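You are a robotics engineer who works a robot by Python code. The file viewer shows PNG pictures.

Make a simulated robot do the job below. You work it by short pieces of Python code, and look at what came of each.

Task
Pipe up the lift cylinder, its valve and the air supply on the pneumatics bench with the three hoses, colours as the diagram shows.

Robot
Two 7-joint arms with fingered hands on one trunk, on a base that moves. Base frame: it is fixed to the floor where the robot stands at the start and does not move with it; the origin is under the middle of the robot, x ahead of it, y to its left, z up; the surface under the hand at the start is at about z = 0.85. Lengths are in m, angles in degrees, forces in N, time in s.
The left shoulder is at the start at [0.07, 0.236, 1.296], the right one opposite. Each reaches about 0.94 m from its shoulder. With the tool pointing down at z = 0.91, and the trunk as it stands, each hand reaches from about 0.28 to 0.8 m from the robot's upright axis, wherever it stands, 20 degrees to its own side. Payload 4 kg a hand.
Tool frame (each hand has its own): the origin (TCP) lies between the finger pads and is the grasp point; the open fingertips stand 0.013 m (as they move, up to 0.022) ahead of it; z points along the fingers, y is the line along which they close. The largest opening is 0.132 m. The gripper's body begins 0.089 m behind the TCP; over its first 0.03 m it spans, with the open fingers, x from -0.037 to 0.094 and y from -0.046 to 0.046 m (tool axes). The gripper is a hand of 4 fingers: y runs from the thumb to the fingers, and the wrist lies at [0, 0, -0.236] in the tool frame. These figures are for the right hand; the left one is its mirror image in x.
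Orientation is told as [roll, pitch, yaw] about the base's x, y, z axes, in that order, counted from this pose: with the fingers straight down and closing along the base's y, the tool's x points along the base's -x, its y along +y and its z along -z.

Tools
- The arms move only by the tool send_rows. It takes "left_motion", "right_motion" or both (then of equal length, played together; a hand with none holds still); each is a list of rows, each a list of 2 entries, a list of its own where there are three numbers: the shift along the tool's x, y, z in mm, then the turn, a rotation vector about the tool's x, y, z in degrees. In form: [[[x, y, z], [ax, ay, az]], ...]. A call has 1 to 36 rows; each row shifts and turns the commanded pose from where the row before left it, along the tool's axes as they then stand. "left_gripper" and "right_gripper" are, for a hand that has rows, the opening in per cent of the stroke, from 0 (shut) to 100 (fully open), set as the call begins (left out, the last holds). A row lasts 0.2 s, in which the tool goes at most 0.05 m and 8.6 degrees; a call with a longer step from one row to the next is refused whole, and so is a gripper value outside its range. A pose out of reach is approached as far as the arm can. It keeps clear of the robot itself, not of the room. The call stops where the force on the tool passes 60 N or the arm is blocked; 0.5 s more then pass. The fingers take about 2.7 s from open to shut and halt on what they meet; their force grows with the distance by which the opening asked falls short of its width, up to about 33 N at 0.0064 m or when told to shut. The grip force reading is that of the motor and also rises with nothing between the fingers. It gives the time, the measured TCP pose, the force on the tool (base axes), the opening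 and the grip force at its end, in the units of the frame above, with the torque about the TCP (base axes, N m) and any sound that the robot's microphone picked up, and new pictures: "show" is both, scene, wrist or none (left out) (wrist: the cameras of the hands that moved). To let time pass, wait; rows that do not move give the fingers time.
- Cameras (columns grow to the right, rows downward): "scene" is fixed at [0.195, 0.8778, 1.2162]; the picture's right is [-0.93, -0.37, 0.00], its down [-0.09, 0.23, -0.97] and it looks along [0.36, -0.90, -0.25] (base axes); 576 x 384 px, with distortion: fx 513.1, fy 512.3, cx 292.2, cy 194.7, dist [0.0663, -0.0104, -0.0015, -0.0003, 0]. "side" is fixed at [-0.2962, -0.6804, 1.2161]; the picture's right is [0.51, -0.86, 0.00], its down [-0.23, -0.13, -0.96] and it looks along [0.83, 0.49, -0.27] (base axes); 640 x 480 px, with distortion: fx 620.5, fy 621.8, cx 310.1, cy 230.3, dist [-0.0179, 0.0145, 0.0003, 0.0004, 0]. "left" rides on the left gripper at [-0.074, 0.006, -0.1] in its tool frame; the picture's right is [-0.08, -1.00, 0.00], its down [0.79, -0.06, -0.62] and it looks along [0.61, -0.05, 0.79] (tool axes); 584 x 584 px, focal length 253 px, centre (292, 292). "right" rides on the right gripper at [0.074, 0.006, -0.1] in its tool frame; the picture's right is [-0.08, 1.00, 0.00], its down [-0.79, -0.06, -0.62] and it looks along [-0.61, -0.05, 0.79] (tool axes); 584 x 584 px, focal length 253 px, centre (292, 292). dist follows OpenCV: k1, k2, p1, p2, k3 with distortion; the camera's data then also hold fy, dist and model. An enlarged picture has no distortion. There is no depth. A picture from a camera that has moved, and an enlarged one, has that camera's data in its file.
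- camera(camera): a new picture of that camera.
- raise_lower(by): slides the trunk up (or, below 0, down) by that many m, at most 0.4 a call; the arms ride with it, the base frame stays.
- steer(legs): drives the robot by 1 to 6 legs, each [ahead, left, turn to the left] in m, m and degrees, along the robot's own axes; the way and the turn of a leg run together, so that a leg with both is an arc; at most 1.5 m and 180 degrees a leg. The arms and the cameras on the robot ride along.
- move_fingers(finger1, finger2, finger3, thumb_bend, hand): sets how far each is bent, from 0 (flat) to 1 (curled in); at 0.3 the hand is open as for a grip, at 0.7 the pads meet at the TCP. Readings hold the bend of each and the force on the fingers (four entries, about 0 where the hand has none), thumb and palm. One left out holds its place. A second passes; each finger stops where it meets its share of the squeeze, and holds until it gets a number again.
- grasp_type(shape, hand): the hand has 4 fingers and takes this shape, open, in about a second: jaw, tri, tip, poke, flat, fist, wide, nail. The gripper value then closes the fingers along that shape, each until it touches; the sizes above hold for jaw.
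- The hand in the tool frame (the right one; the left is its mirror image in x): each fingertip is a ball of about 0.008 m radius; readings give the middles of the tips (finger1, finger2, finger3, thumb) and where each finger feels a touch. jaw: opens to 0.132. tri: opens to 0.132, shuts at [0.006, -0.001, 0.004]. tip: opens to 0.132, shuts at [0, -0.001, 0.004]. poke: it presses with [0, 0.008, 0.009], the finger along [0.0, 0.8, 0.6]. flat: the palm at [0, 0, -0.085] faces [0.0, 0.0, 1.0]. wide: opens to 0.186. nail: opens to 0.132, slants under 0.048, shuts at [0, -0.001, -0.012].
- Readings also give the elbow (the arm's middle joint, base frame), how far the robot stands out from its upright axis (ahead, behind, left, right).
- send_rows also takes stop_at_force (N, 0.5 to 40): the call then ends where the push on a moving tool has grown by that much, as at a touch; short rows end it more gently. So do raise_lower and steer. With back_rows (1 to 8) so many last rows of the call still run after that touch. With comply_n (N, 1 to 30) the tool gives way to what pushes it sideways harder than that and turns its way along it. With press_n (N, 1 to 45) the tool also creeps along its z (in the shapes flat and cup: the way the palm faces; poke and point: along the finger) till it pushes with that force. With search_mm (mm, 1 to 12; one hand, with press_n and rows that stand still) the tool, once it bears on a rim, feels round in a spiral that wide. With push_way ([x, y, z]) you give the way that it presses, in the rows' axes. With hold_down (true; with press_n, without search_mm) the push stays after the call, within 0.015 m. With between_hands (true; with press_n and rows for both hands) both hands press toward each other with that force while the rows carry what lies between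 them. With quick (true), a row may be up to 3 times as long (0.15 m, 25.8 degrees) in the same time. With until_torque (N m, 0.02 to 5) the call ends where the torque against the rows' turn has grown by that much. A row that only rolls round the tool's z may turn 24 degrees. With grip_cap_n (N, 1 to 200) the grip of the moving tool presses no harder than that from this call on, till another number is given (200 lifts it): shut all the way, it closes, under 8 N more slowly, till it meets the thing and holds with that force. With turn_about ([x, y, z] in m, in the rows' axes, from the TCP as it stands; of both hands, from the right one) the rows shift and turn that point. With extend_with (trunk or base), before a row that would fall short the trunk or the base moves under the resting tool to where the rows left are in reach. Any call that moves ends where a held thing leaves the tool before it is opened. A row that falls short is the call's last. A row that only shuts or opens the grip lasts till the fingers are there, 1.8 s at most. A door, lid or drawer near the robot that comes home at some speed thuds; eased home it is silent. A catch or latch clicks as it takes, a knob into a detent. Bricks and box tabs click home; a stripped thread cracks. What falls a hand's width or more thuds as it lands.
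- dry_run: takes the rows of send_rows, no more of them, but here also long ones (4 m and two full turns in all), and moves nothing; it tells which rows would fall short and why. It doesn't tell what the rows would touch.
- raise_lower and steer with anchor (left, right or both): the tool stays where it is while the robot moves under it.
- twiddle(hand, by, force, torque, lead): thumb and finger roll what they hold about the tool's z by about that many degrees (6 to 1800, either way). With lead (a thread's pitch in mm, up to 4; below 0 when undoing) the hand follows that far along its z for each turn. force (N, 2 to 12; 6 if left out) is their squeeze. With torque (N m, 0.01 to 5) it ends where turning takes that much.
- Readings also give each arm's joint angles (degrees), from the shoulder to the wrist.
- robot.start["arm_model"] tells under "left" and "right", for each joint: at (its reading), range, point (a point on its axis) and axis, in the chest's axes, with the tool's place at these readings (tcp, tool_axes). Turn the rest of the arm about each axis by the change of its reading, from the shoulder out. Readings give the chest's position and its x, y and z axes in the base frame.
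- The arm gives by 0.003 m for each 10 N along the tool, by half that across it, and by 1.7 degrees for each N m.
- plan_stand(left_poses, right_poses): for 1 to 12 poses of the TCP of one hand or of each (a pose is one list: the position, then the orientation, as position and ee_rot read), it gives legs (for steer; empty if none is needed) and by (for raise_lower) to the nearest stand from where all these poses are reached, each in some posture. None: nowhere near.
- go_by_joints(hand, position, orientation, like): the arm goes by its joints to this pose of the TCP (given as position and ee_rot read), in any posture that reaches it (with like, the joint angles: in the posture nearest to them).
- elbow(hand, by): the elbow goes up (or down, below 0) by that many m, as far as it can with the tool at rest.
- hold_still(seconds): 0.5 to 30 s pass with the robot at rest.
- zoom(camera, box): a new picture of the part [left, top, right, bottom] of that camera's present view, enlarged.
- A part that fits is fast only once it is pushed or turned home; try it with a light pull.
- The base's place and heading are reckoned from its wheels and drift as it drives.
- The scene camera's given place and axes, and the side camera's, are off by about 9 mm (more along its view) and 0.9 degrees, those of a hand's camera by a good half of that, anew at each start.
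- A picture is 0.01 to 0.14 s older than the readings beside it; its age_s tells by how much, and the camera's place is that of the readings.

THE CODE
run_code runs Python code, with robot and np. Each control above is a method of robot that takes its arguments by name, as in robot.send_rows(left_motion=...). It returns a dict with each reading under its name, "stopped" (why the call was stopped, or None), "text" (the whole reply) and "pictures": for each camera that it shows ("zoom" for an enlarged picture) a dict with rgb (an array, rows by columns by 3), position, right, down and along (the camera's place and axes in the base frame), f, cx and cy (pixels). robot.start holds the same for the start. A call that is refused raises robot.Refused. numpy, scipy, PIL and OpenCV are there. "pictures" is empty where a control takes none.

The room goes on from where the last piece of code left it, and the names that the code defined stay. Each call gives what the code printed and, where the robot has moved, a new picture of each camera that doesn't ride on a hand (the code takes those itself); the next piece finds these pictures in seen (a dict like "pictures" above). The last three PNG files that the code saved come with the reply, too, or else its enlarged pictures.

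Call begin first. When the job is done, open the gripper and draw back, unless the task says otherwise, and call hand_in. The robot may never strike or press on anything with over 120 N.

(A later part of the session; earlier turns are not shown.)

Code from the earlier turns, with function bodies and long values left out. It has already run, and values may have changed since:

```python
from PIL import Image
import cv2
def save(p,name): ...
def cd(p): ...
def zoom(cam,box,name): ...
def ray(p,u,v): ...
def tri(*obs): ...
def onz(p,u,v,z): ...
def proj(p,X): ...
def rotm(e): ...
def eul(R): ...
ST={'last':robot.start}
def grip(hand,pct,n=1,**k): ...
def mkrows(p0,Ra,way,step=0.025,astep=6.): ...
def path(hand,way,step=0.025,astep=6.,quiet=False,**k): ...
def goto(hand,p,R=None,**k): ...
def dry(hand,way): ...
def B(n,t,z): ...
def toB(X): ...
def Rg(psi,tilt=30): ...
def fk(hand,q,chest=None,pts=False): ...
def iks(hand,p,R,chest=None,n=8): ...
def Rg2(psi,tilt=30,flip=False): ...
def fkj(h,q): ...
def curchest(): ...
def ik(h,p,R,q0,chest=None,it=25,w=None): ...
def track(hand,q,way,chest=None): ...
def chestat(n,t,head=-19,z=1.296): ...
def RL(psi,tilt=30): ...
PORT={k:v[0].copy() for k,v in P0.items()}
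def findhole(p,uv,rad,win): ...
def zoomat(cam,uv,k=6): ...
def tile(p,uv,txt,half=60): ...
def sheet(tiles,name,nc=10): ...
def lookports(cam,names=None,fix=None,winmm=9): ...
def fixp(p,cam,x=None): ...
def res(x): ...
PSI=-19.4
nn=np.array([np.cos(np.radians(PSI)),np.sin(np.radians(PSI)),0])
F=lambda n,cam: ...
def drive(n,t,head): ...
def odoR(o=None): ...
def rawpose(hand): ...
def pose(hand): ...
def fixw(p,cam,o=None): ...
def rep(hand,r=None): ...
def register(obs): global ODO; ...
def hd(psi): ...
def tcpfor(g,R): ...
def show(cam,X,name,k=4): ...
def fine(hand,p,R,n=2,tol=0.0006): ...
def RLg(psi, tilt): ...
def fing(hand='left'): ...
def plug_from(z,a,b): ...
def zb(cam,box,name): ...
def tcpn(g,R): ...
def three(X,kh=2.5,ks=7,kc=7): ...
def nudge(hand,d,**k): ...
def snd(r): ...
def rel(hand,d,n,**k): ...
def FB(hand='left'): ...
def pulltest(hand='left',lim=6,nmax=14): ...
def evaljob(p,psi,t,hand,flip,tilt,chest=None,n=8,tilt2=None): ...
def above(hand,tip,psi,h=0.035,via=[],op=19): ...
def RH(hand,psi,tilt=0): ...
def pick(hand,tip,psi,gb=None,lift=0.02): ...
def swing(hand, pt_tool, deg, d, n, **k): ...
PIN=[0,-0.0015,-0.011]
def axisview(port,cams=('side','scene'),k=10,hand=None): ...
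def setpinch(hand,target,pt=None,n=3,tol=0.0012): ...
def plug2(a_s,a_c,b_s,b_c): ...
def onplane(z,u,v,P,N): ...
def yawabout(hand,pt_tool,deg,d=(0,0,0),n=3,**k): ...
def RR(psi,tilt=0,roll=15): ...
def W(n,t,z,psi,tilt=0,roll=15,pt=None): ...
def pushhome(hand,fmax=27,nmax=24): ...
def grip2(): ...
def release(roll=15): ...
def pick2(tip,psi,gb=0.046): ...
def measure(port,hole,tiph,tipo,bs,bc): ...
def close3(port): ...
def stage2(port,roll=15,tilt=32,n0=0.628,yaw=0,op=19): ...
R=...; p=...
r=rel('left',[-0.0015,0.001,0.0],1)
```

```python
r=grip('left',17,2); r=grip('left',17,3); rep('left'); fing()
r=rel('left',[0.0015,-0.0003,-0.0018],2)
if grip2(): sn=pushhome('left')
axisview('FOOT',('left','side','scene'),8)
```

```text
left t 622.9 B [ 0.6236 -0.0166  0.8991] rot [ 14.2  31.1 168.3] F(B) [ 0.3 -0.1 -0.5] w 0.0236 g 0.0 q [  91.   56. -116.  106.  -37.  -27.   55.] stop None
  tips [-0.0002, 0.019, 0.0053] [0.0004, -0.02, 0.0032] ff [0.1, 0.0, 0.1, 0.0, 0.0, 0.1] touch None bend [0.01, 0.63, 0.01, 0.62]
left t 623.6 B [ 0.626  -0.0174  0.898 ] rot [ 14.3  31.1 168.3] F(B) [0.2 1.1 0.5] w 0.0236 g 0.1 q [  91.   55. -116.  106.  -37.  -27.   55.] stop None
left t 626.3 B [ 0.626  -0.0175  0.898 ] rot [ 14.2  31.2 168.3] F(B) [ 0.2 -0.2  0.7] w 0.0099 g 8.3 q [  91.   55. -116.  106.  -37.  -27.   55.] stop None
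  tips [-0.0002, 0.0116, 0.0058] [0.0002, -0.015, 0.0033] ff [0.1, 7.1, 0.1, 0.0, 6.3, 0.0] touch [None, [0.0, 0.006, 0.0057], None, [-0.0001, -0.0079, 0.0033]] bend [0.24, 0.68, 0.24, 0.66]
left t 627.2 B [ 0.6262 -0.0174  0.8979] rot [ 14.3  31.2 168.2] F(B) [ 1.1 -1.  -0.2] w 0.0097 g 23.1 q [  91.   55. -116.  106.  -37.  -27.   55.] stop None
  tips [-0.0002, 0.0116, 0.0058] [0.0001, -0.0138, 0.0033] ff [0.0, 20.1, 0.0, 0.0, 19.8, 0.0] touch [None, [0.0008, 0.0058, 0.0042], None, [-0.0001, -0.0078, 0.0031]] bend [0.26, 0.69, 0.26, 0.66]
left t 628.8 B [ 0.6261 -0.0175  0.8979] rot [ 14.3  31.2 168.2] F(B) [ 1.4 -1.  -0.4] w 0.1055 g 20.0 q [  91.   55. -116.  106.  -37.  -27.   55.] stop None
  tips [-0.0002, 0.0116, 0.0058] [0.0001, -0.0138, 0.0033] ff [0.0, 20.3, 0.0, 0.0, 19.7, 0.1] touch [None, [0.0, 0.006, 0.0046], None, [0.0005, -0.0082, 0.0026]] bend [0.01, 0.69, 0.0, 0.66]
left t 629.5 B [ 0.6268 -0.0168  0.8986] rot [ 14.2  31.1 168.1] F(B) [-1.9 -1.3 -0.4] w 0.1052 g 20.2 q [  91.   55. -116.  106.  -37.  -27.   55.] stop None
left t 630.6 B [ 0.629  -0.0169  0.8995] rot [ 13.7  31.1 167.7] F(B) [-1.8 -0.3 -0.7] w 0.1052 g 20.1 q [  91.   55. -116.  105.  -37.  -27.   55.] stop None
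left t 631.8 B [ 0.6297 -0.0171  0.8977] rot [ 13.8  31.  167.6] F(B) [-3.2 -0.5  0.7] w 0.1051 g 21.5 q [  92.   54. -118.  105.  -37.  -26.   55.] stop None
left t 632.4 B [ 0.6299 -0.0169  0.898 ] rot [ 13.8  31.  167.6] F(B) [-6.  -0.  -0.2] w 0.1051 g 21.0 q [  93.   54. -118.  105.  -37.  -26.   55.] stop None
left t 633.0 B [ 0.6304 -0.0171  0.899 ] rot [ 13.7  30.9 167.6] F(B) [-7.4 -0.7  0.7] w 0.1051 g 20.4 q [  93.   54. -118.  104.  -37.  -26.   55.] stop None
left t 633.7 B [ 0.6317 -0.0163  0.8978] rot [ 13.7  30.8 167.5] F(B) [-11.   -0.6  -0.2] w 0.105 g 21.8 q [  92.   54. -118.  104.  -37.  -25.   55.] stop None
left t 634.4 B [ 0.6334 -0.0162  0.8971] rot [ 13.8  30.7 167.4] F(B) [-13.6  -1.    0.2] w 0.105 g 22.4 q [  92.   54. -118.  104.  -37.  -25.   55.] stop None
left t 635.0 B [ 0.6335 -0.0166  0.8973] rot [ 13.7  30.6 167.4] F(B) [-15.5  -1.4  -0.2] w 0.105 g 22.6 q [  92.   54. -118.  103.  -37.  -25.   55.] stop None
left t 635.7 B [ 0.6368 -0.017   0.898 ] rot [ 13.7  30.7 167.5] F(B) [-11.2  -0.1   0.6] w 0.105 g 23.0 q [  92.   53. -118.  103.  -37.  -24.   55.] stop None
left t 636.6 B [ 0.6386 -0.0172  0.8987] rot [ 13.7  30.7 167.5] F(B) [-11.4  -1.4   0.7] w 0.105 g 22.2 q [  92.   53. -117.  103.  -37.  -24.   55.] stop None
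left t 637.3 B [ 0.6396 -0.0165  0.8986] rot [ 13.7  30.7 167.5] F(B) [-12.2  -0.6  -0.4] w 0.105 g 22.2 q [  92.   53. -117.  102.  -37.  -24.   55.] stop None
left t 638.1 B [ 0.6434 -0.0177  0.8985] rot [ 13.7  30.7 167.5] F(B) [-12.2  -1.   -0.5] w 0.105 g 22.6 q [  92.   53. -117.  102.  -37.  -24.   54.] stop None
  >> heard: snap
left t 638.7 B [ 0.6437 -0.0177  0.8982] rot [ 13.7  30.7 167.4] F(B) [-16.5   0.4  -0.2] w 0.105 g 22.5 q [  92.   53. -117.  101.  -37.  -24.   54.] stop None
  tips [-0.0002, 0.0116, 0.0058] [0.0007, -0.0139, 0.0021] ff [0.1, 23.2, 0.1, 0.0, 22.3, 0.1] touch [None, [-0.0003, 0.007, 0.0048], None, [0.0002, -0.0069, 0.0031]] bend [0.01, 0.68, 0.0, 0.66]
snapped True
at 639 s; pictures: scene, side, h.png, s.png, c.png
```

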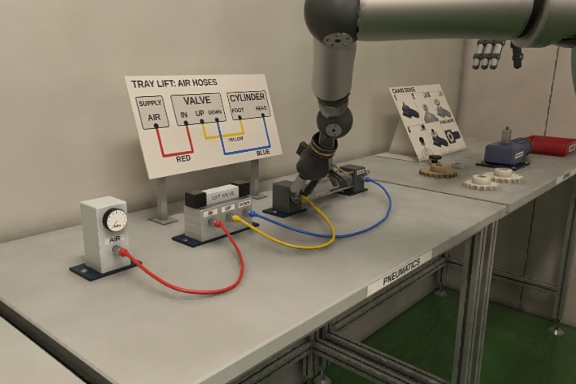

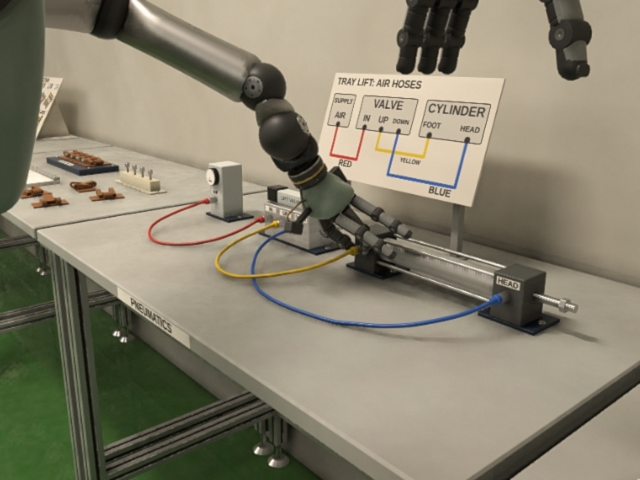

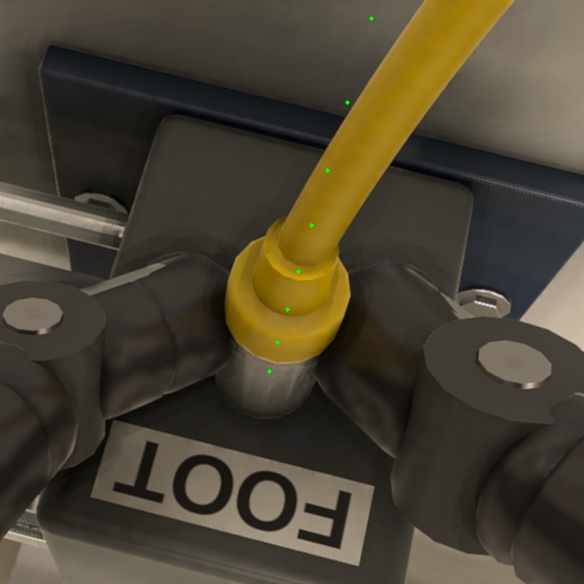

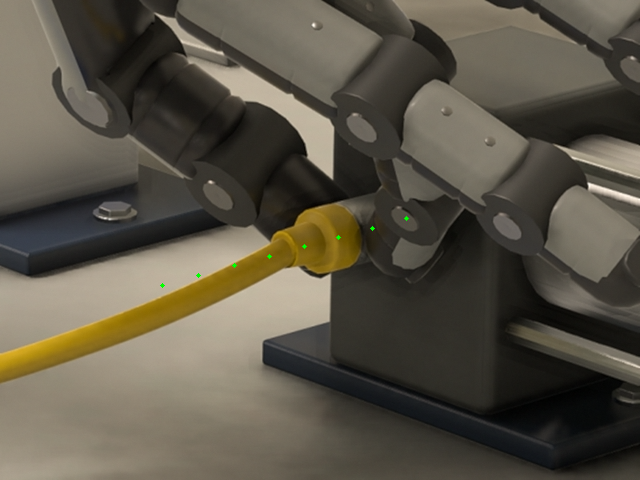

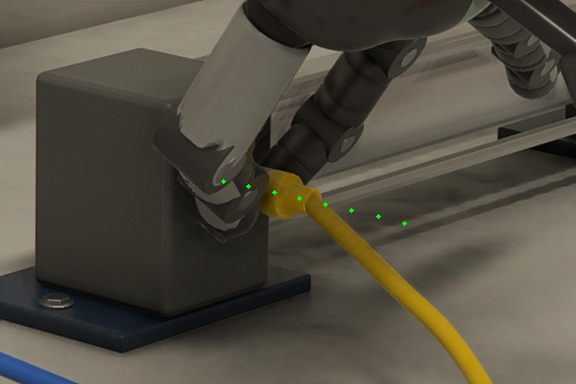

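```python
pulltest(lim=5)
r=rel('left',[0.0015,0,0],1)
r=grip('left',19,2); r=grip('left',19,3); rep('left'); fing()
r=rel('left',[-0.008,0.004,0.02],6,stop_at_force=5)
r=rel('left',[-0.03,0.012,0.06],6,stop_at_force=5)
r=path('left',[(B(0.44,0.02,1.12),RL(PSI,10))])
ST['last']=robot.grasp_type(shape='jaw',hand='left')
r=grip('left',100,4,grip_cap_n=200)
r=robot.hold_still(seconds=5); ST['last']=r; snd(r); rep('left'); rep('right')
for cam,nm in [('scene','fc'),('side','fs')]:
    c=fixw(robot.camera(camera=cam)['pictures'][cam],cam); T=[]
    for k in PORT:
        z=zoomat(cam,proj(c,PORT[k]-0.012*nn),9); T.append(cv2.resize(np.asarray(z['rgb']),(432,300)))
    Image.fromarray(np.vstack([np.hstack(T[:3]),np.hstack(T[3:])])).save(nm+'.png')
c=robot.camera(camera='left')['pictures']['left']; save(c,'l.png')
```

```text
left t 639.2 B [ 0.6434 -0.0178  0.8983] rot [ 13.7  30.7 167.5] F(B) [-11.   -1.8  -0.4] w 0.105 g 22.4 q [  92.   53. -117.  102.  -37.  -24.   54.] stop None
left t 639.8 B [ 0.6431 -0.0178  0.8986] rot [ 13.8  30.8 167.6] F(B) [-5.6 -0.5 -2.7] w 0.1051 g 22.3 q [  92.   53. -117.  102.  -37.  -24.   54.] stop None
left t 640.3 B [ 0.6429 -0.0178  0.8986] rot [ 13.8  30.9 167.6] F(B) [-3.3 -1.4 -3.3] w 0.1051 g 21.9 q [  92.   53. -117.  102.  -37.  -24.   54.] stop None
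left t 640.8 B [ 0.6423 -0.0172  0.8989] rot [ 13.9  31.  167.7] F(B) [-1.7  0.5 -2.1] w 0.1051 g 22.4 q [  92.   53. -117.  102.  -37.  -25.   54.] stop None
left t 641.1 B [ 0.6421 -0.0171  0.899 ] rot [ 13.9  31.1 167.8] F(B) [ 0.1 -1.1 -2.9] w 0.1051 g 21.3 q [  92.   53. -117.  103.  -37.  -25.   54.] stop None
left t 641.5 B [ 0.6419 -0.0171  0.8991] rot [ 13.9  31.2 167.8] F(B) [ 1.6 -2.6 -3.8] w 0.1053 g 20.9 q [  92.   54. -117.  103.  -37.  -25.   54.] stop None
left t 641.8 B [ 0.6418 -0.0173  0.8992] rot [ 13.9  31.2 167.9] F(B) [ 3.4 -0.5 -2.8] w 0.1053 g 21.5 q [  92.   54. -117.  103.  -37.  -25.   54.] stop None
left t 642.2 B [ 0.6418 -0.0163  0.8989] rot [ 14.   31.3 167.9] F(B) [ 6.9 -0.9 -3.4] w 0.1053 g 20.4 q [  92.   54. -117.  103.  -37.  -25.   55.] stop None
left t 642.5 B [ 0.642  -0.0162  0.8989] rot [ 14.   31.3 167.9] F(B) [ 4.3 -0.7 -3.8] w 0.1053 g 20.0 q [  92.   54. -117.  103.  -37.  -25.   55.] stop None
left t 644.6 B [ 0.6393 -0.0175  0.9001] rot [ 13.9  31.2 167.7] F(B) [ 0.2 -0.8  0.8] w 0.024 g 0.0 q [  92.   54. -117.  103.  -37.  -25.   55.] stop None
  tips [0.0002, 0.0205, 0.0061] [-0.0001, -0.0221, 0.0037] ff [0.1, 0.0, 0.1, 0.0, 0.0, 0.0] touch None bend [0.0, 0.62, 0.0, 0.63]
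left t 646.3 B [ 0.6314 -0.0129  0.9189] rot [ 14.   31.2 167.8] F(B) [0.  0.5 0.1] w 0.024 g 0.1 q [  94.   56. -116.  106.  -40.  -25.   56.] stop None
left t 649.4 B [ 0.6006 -0.0005  0.9769] rot [ 13.9  31.2 167.7] F(B) [ 0.2 -0.8 -0.4] w 0.024 g 0.0 q [ 100.   62. -113.  116.  -49.  -25.   60.] stop None
left t 651.7 B [0.4423 0.0189 1.1232] rot [  0.2   9.8 161. ] F(B) [ 0.5 -0.8  0.7] w 0.024 g 0.1 q [ 141.   55. -122.  132.  -78.   18.   83.] stop None
left t 658.5 B [0.4419 0.0187 1.1233] rot [  0.2   9.8 161. ] F(B) [ 0.5 -0.7 -0.2] w 0.1317 g 0.0 q [ 140.   55. -122.  132.  -78.   18.   83.] stop None
right t 658.5 B [ 0.36   -0.4458  1.2097] rot [  0.    0.1 -29.9] F(B) [-0.4 -1.1 -0.1] w 0.1318 g 0.0 q [-28. 146.  52. 118. -69.  44.  74.] stop None
at 659 s; pictures: scene, side, fc.png, fs.png, l.png
```

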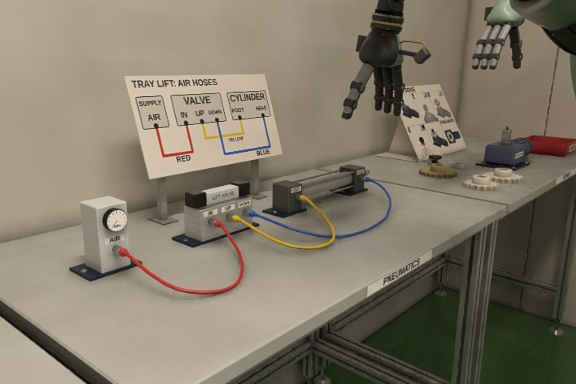

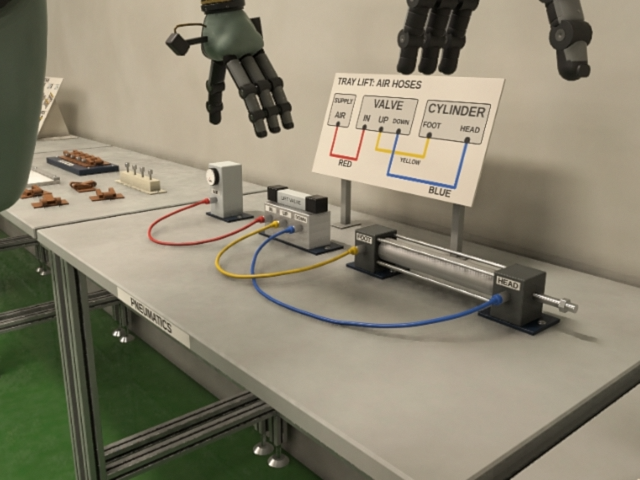

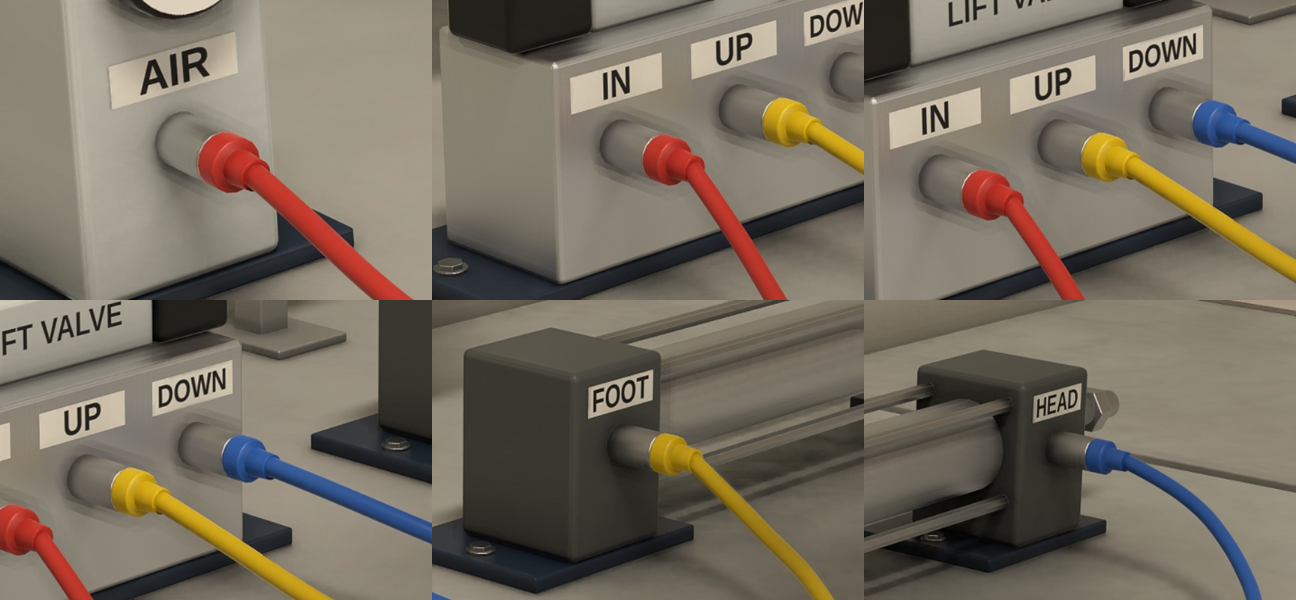

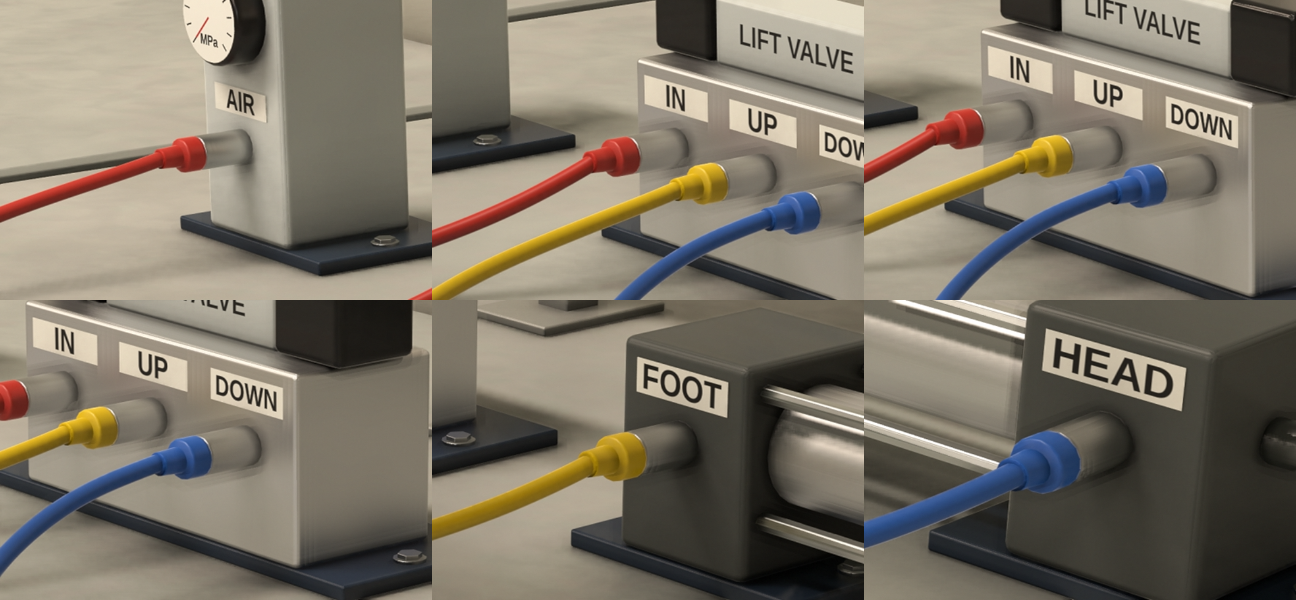

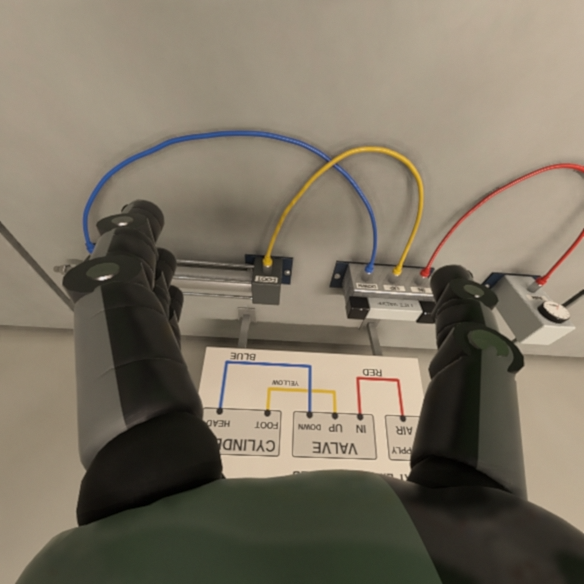

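```python
from PIL import Image
r = robot.hold_still(seconds=1)
print(r['text'][:1500])
a = robot.camera(camera='scene')['pictures']['scene']['rgb']
b = robot.camera(camera='side')['pictures']['side']['rgb']
c = robot.camera(camera='left')['pictures']['left']['rgb']
Image.fromarray(np.asarray(a).astype('uint8')).resize((1152,768)).save('final_scene.png')
Image.fromarray(np.asarray(b).astype('uint8')).resize((1280,960)).save('final_side.png')
Image.fromarray(np.asarray(c).astype('uint8')).resize((1168,1168)).save('final_left.png')
```

```text
clock: 659.5
left_position: [0.4275, -0.126, 1.1227]
left_ee_rot: [0.2, 9.8, 161.0]
left_contact_force: [-0.5, 0.6, 0.6]
left_mean force: [-0.14, -0.02, -0.08]
left_moment: [-0.02, -0.01, -0.01]
left_width: 0.1317
left_gripper_force: 0.2
left_shape: jaw
left_bend: [0.3, 0.3, 0.3, 0.3]
left_finger forces: [0.1, 0.0, 0.1, 0.1, 0.1, 0.1]
left_fingertips: [[-0.0226, 0.0748, 0.0051], [-0.0008, 0.0726, 0.0051], [0.0229, 0.0736, 0.0051], [0.0, -0.0752, 0.004]]
left_joint angles: [140.5, 54.6, -122.4, 131.9, -78.4, 17.6, 83.2]
left_elbow: [0.3593, 0.1791, 1.4579]
right_position: [0.1962, -0.5371, 1.2091]
right_ee_rot: [0.0, 0.1, -29.9]
right_contact_force: [0.4, 0.1, 0.9]
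right_mean force: [0.2, 0.04, 0.13]
right_moment: [0.0, -0.01, 0.0]
right_width: 0.1318
right_gripper_force: 0.0
right_shape: jaw
right_bend: [0.3, 0.3, 0.3, 0.3]
right_finger forces: [0.0, 0.0, 0.0, 0.0, 0.0, 0.1]
right_fingertips: [[0.023, 0.0734, 0.0049], [-0.0001, 0.0743, 0.005], [-0.0231, 0.0734, 0.0065], [0.0004, -0.0755, 0.0049]]
right_joint angles: [-27.8, 146.0, 51.6, 117.6, -69.4, 44.0, 74.2]
right_elbow: [-0.097, -0.6134, 1.5534]
trunk travel left (down, up): [-0.773, 0.167]
robot x, y, heading: [-0.0888, -0.147, -30.1]
stands out: [0.495, 0.288, 0.581, 0.489]
chest position: [-0.0869, -0.1475, 1.2948]
chest axes: [[0.8668, -0.4986, -0.0028], [0.4986, 0.8668, -0.0004], [0.0026, -0.0011, 1.0]]
at 660 s; pictures: scene, side, final_scene.png, final_side.png, final_left.png
```

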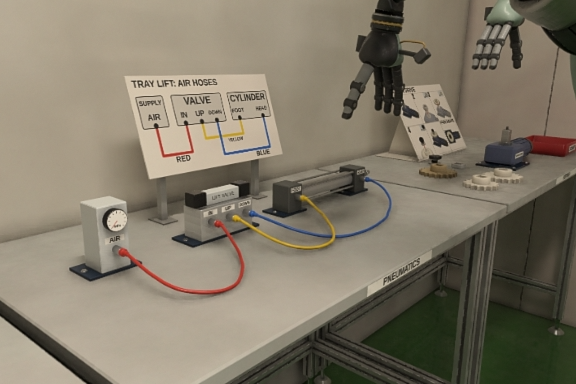

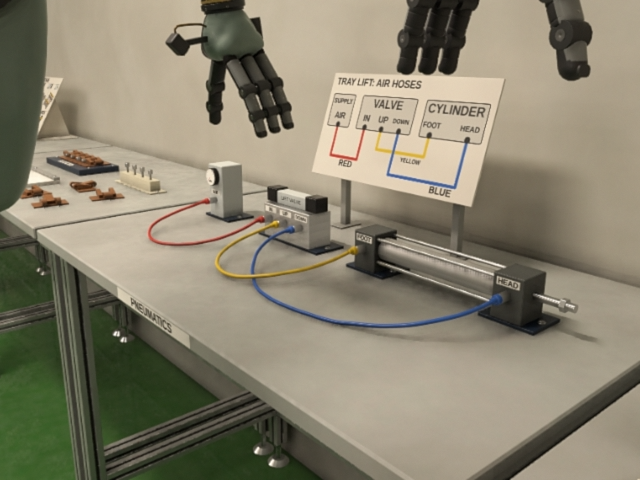

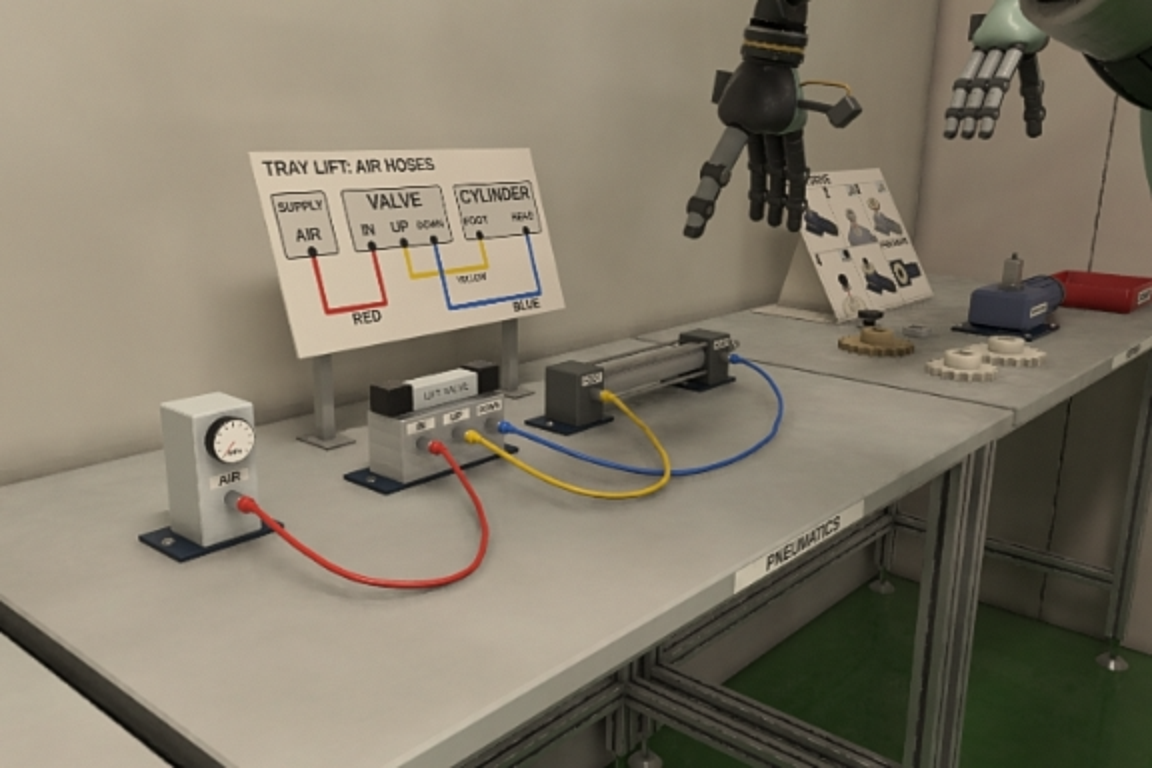

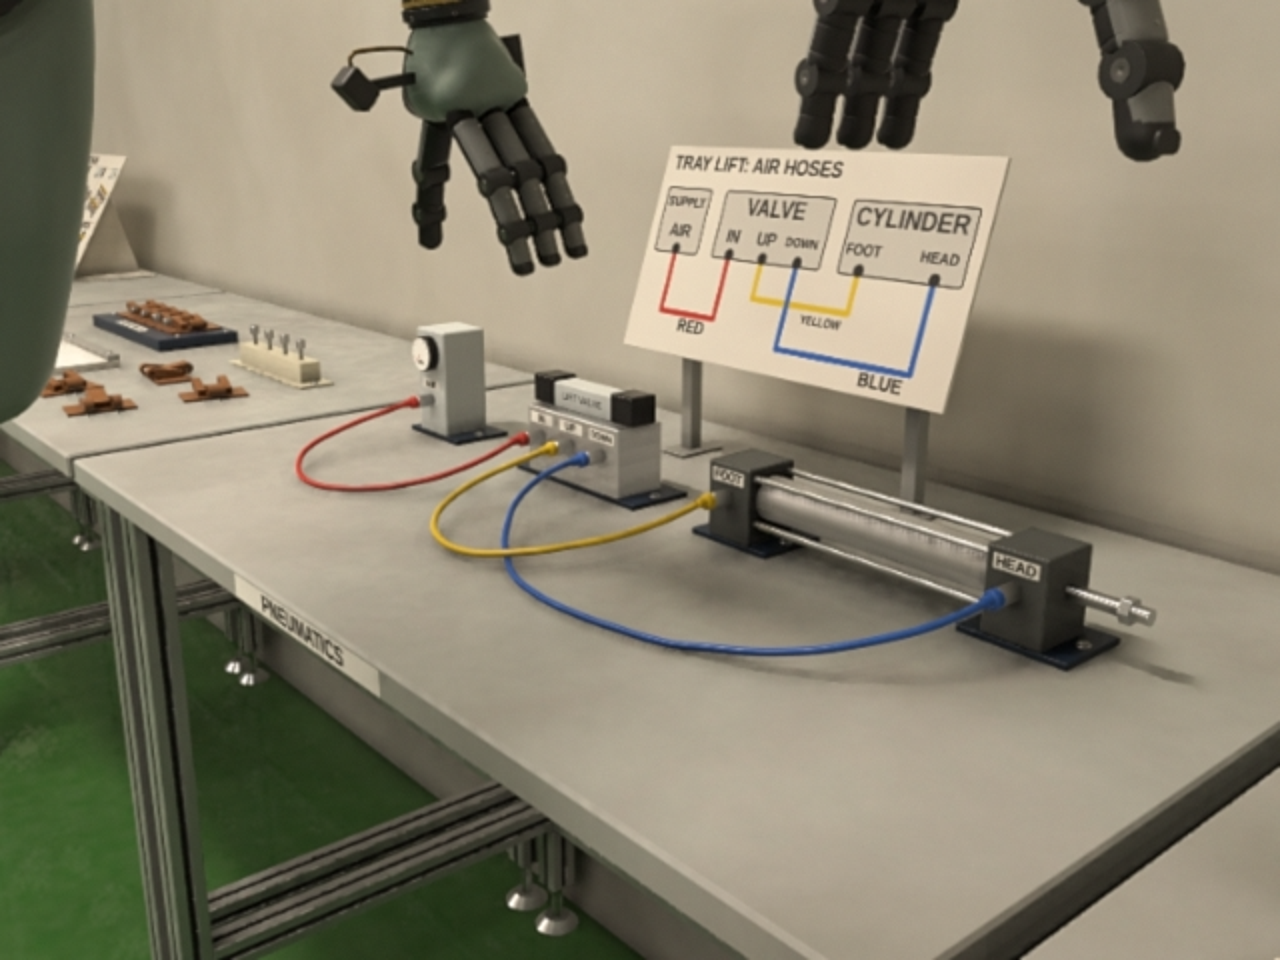

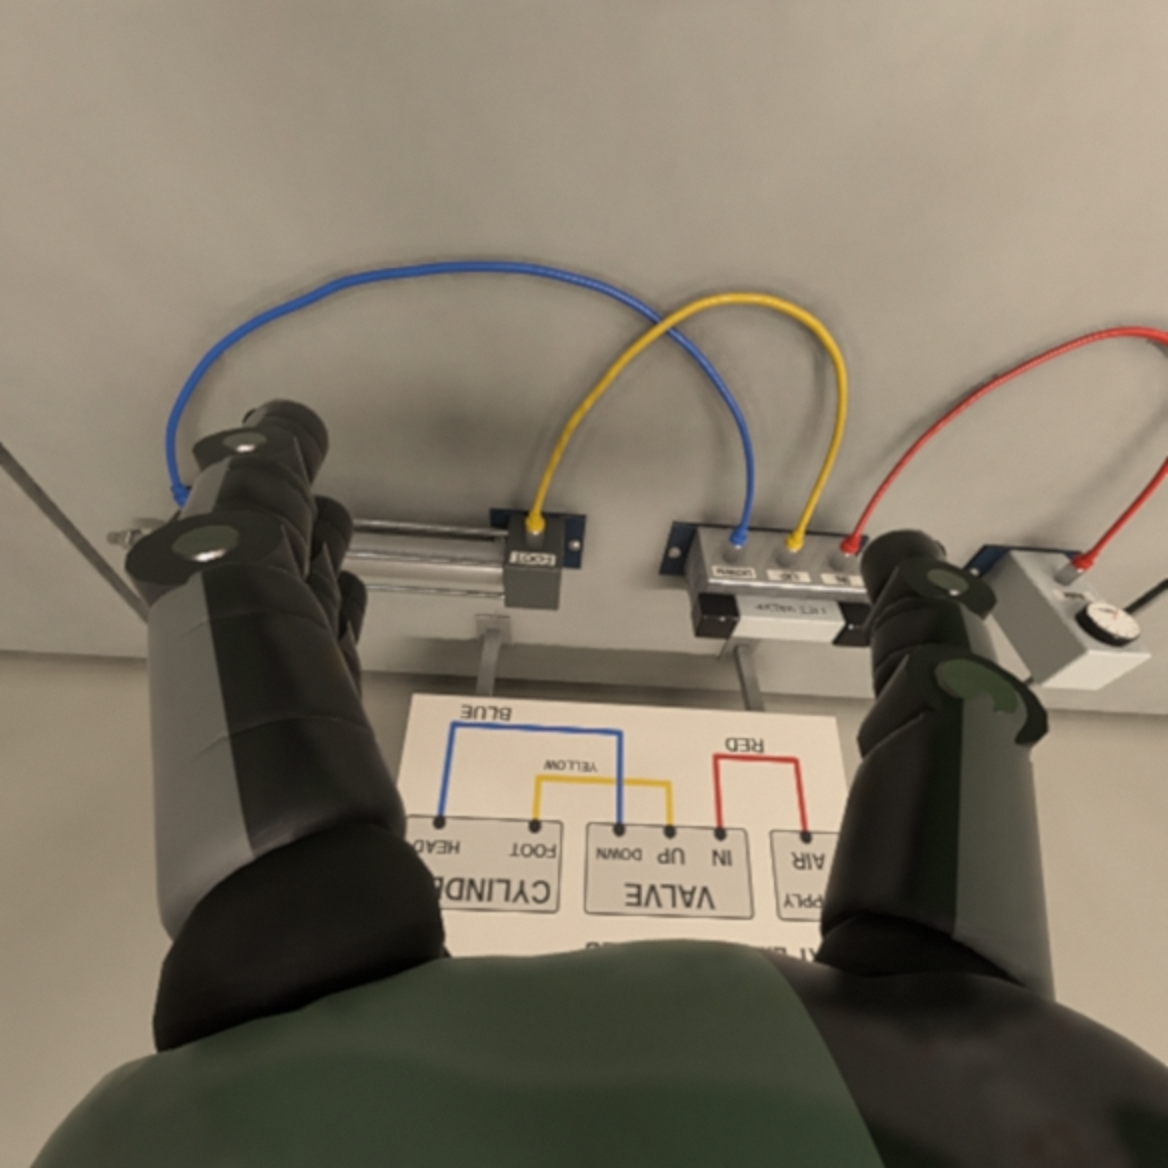

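Request:
hand_in()

```text
Handed in.
```

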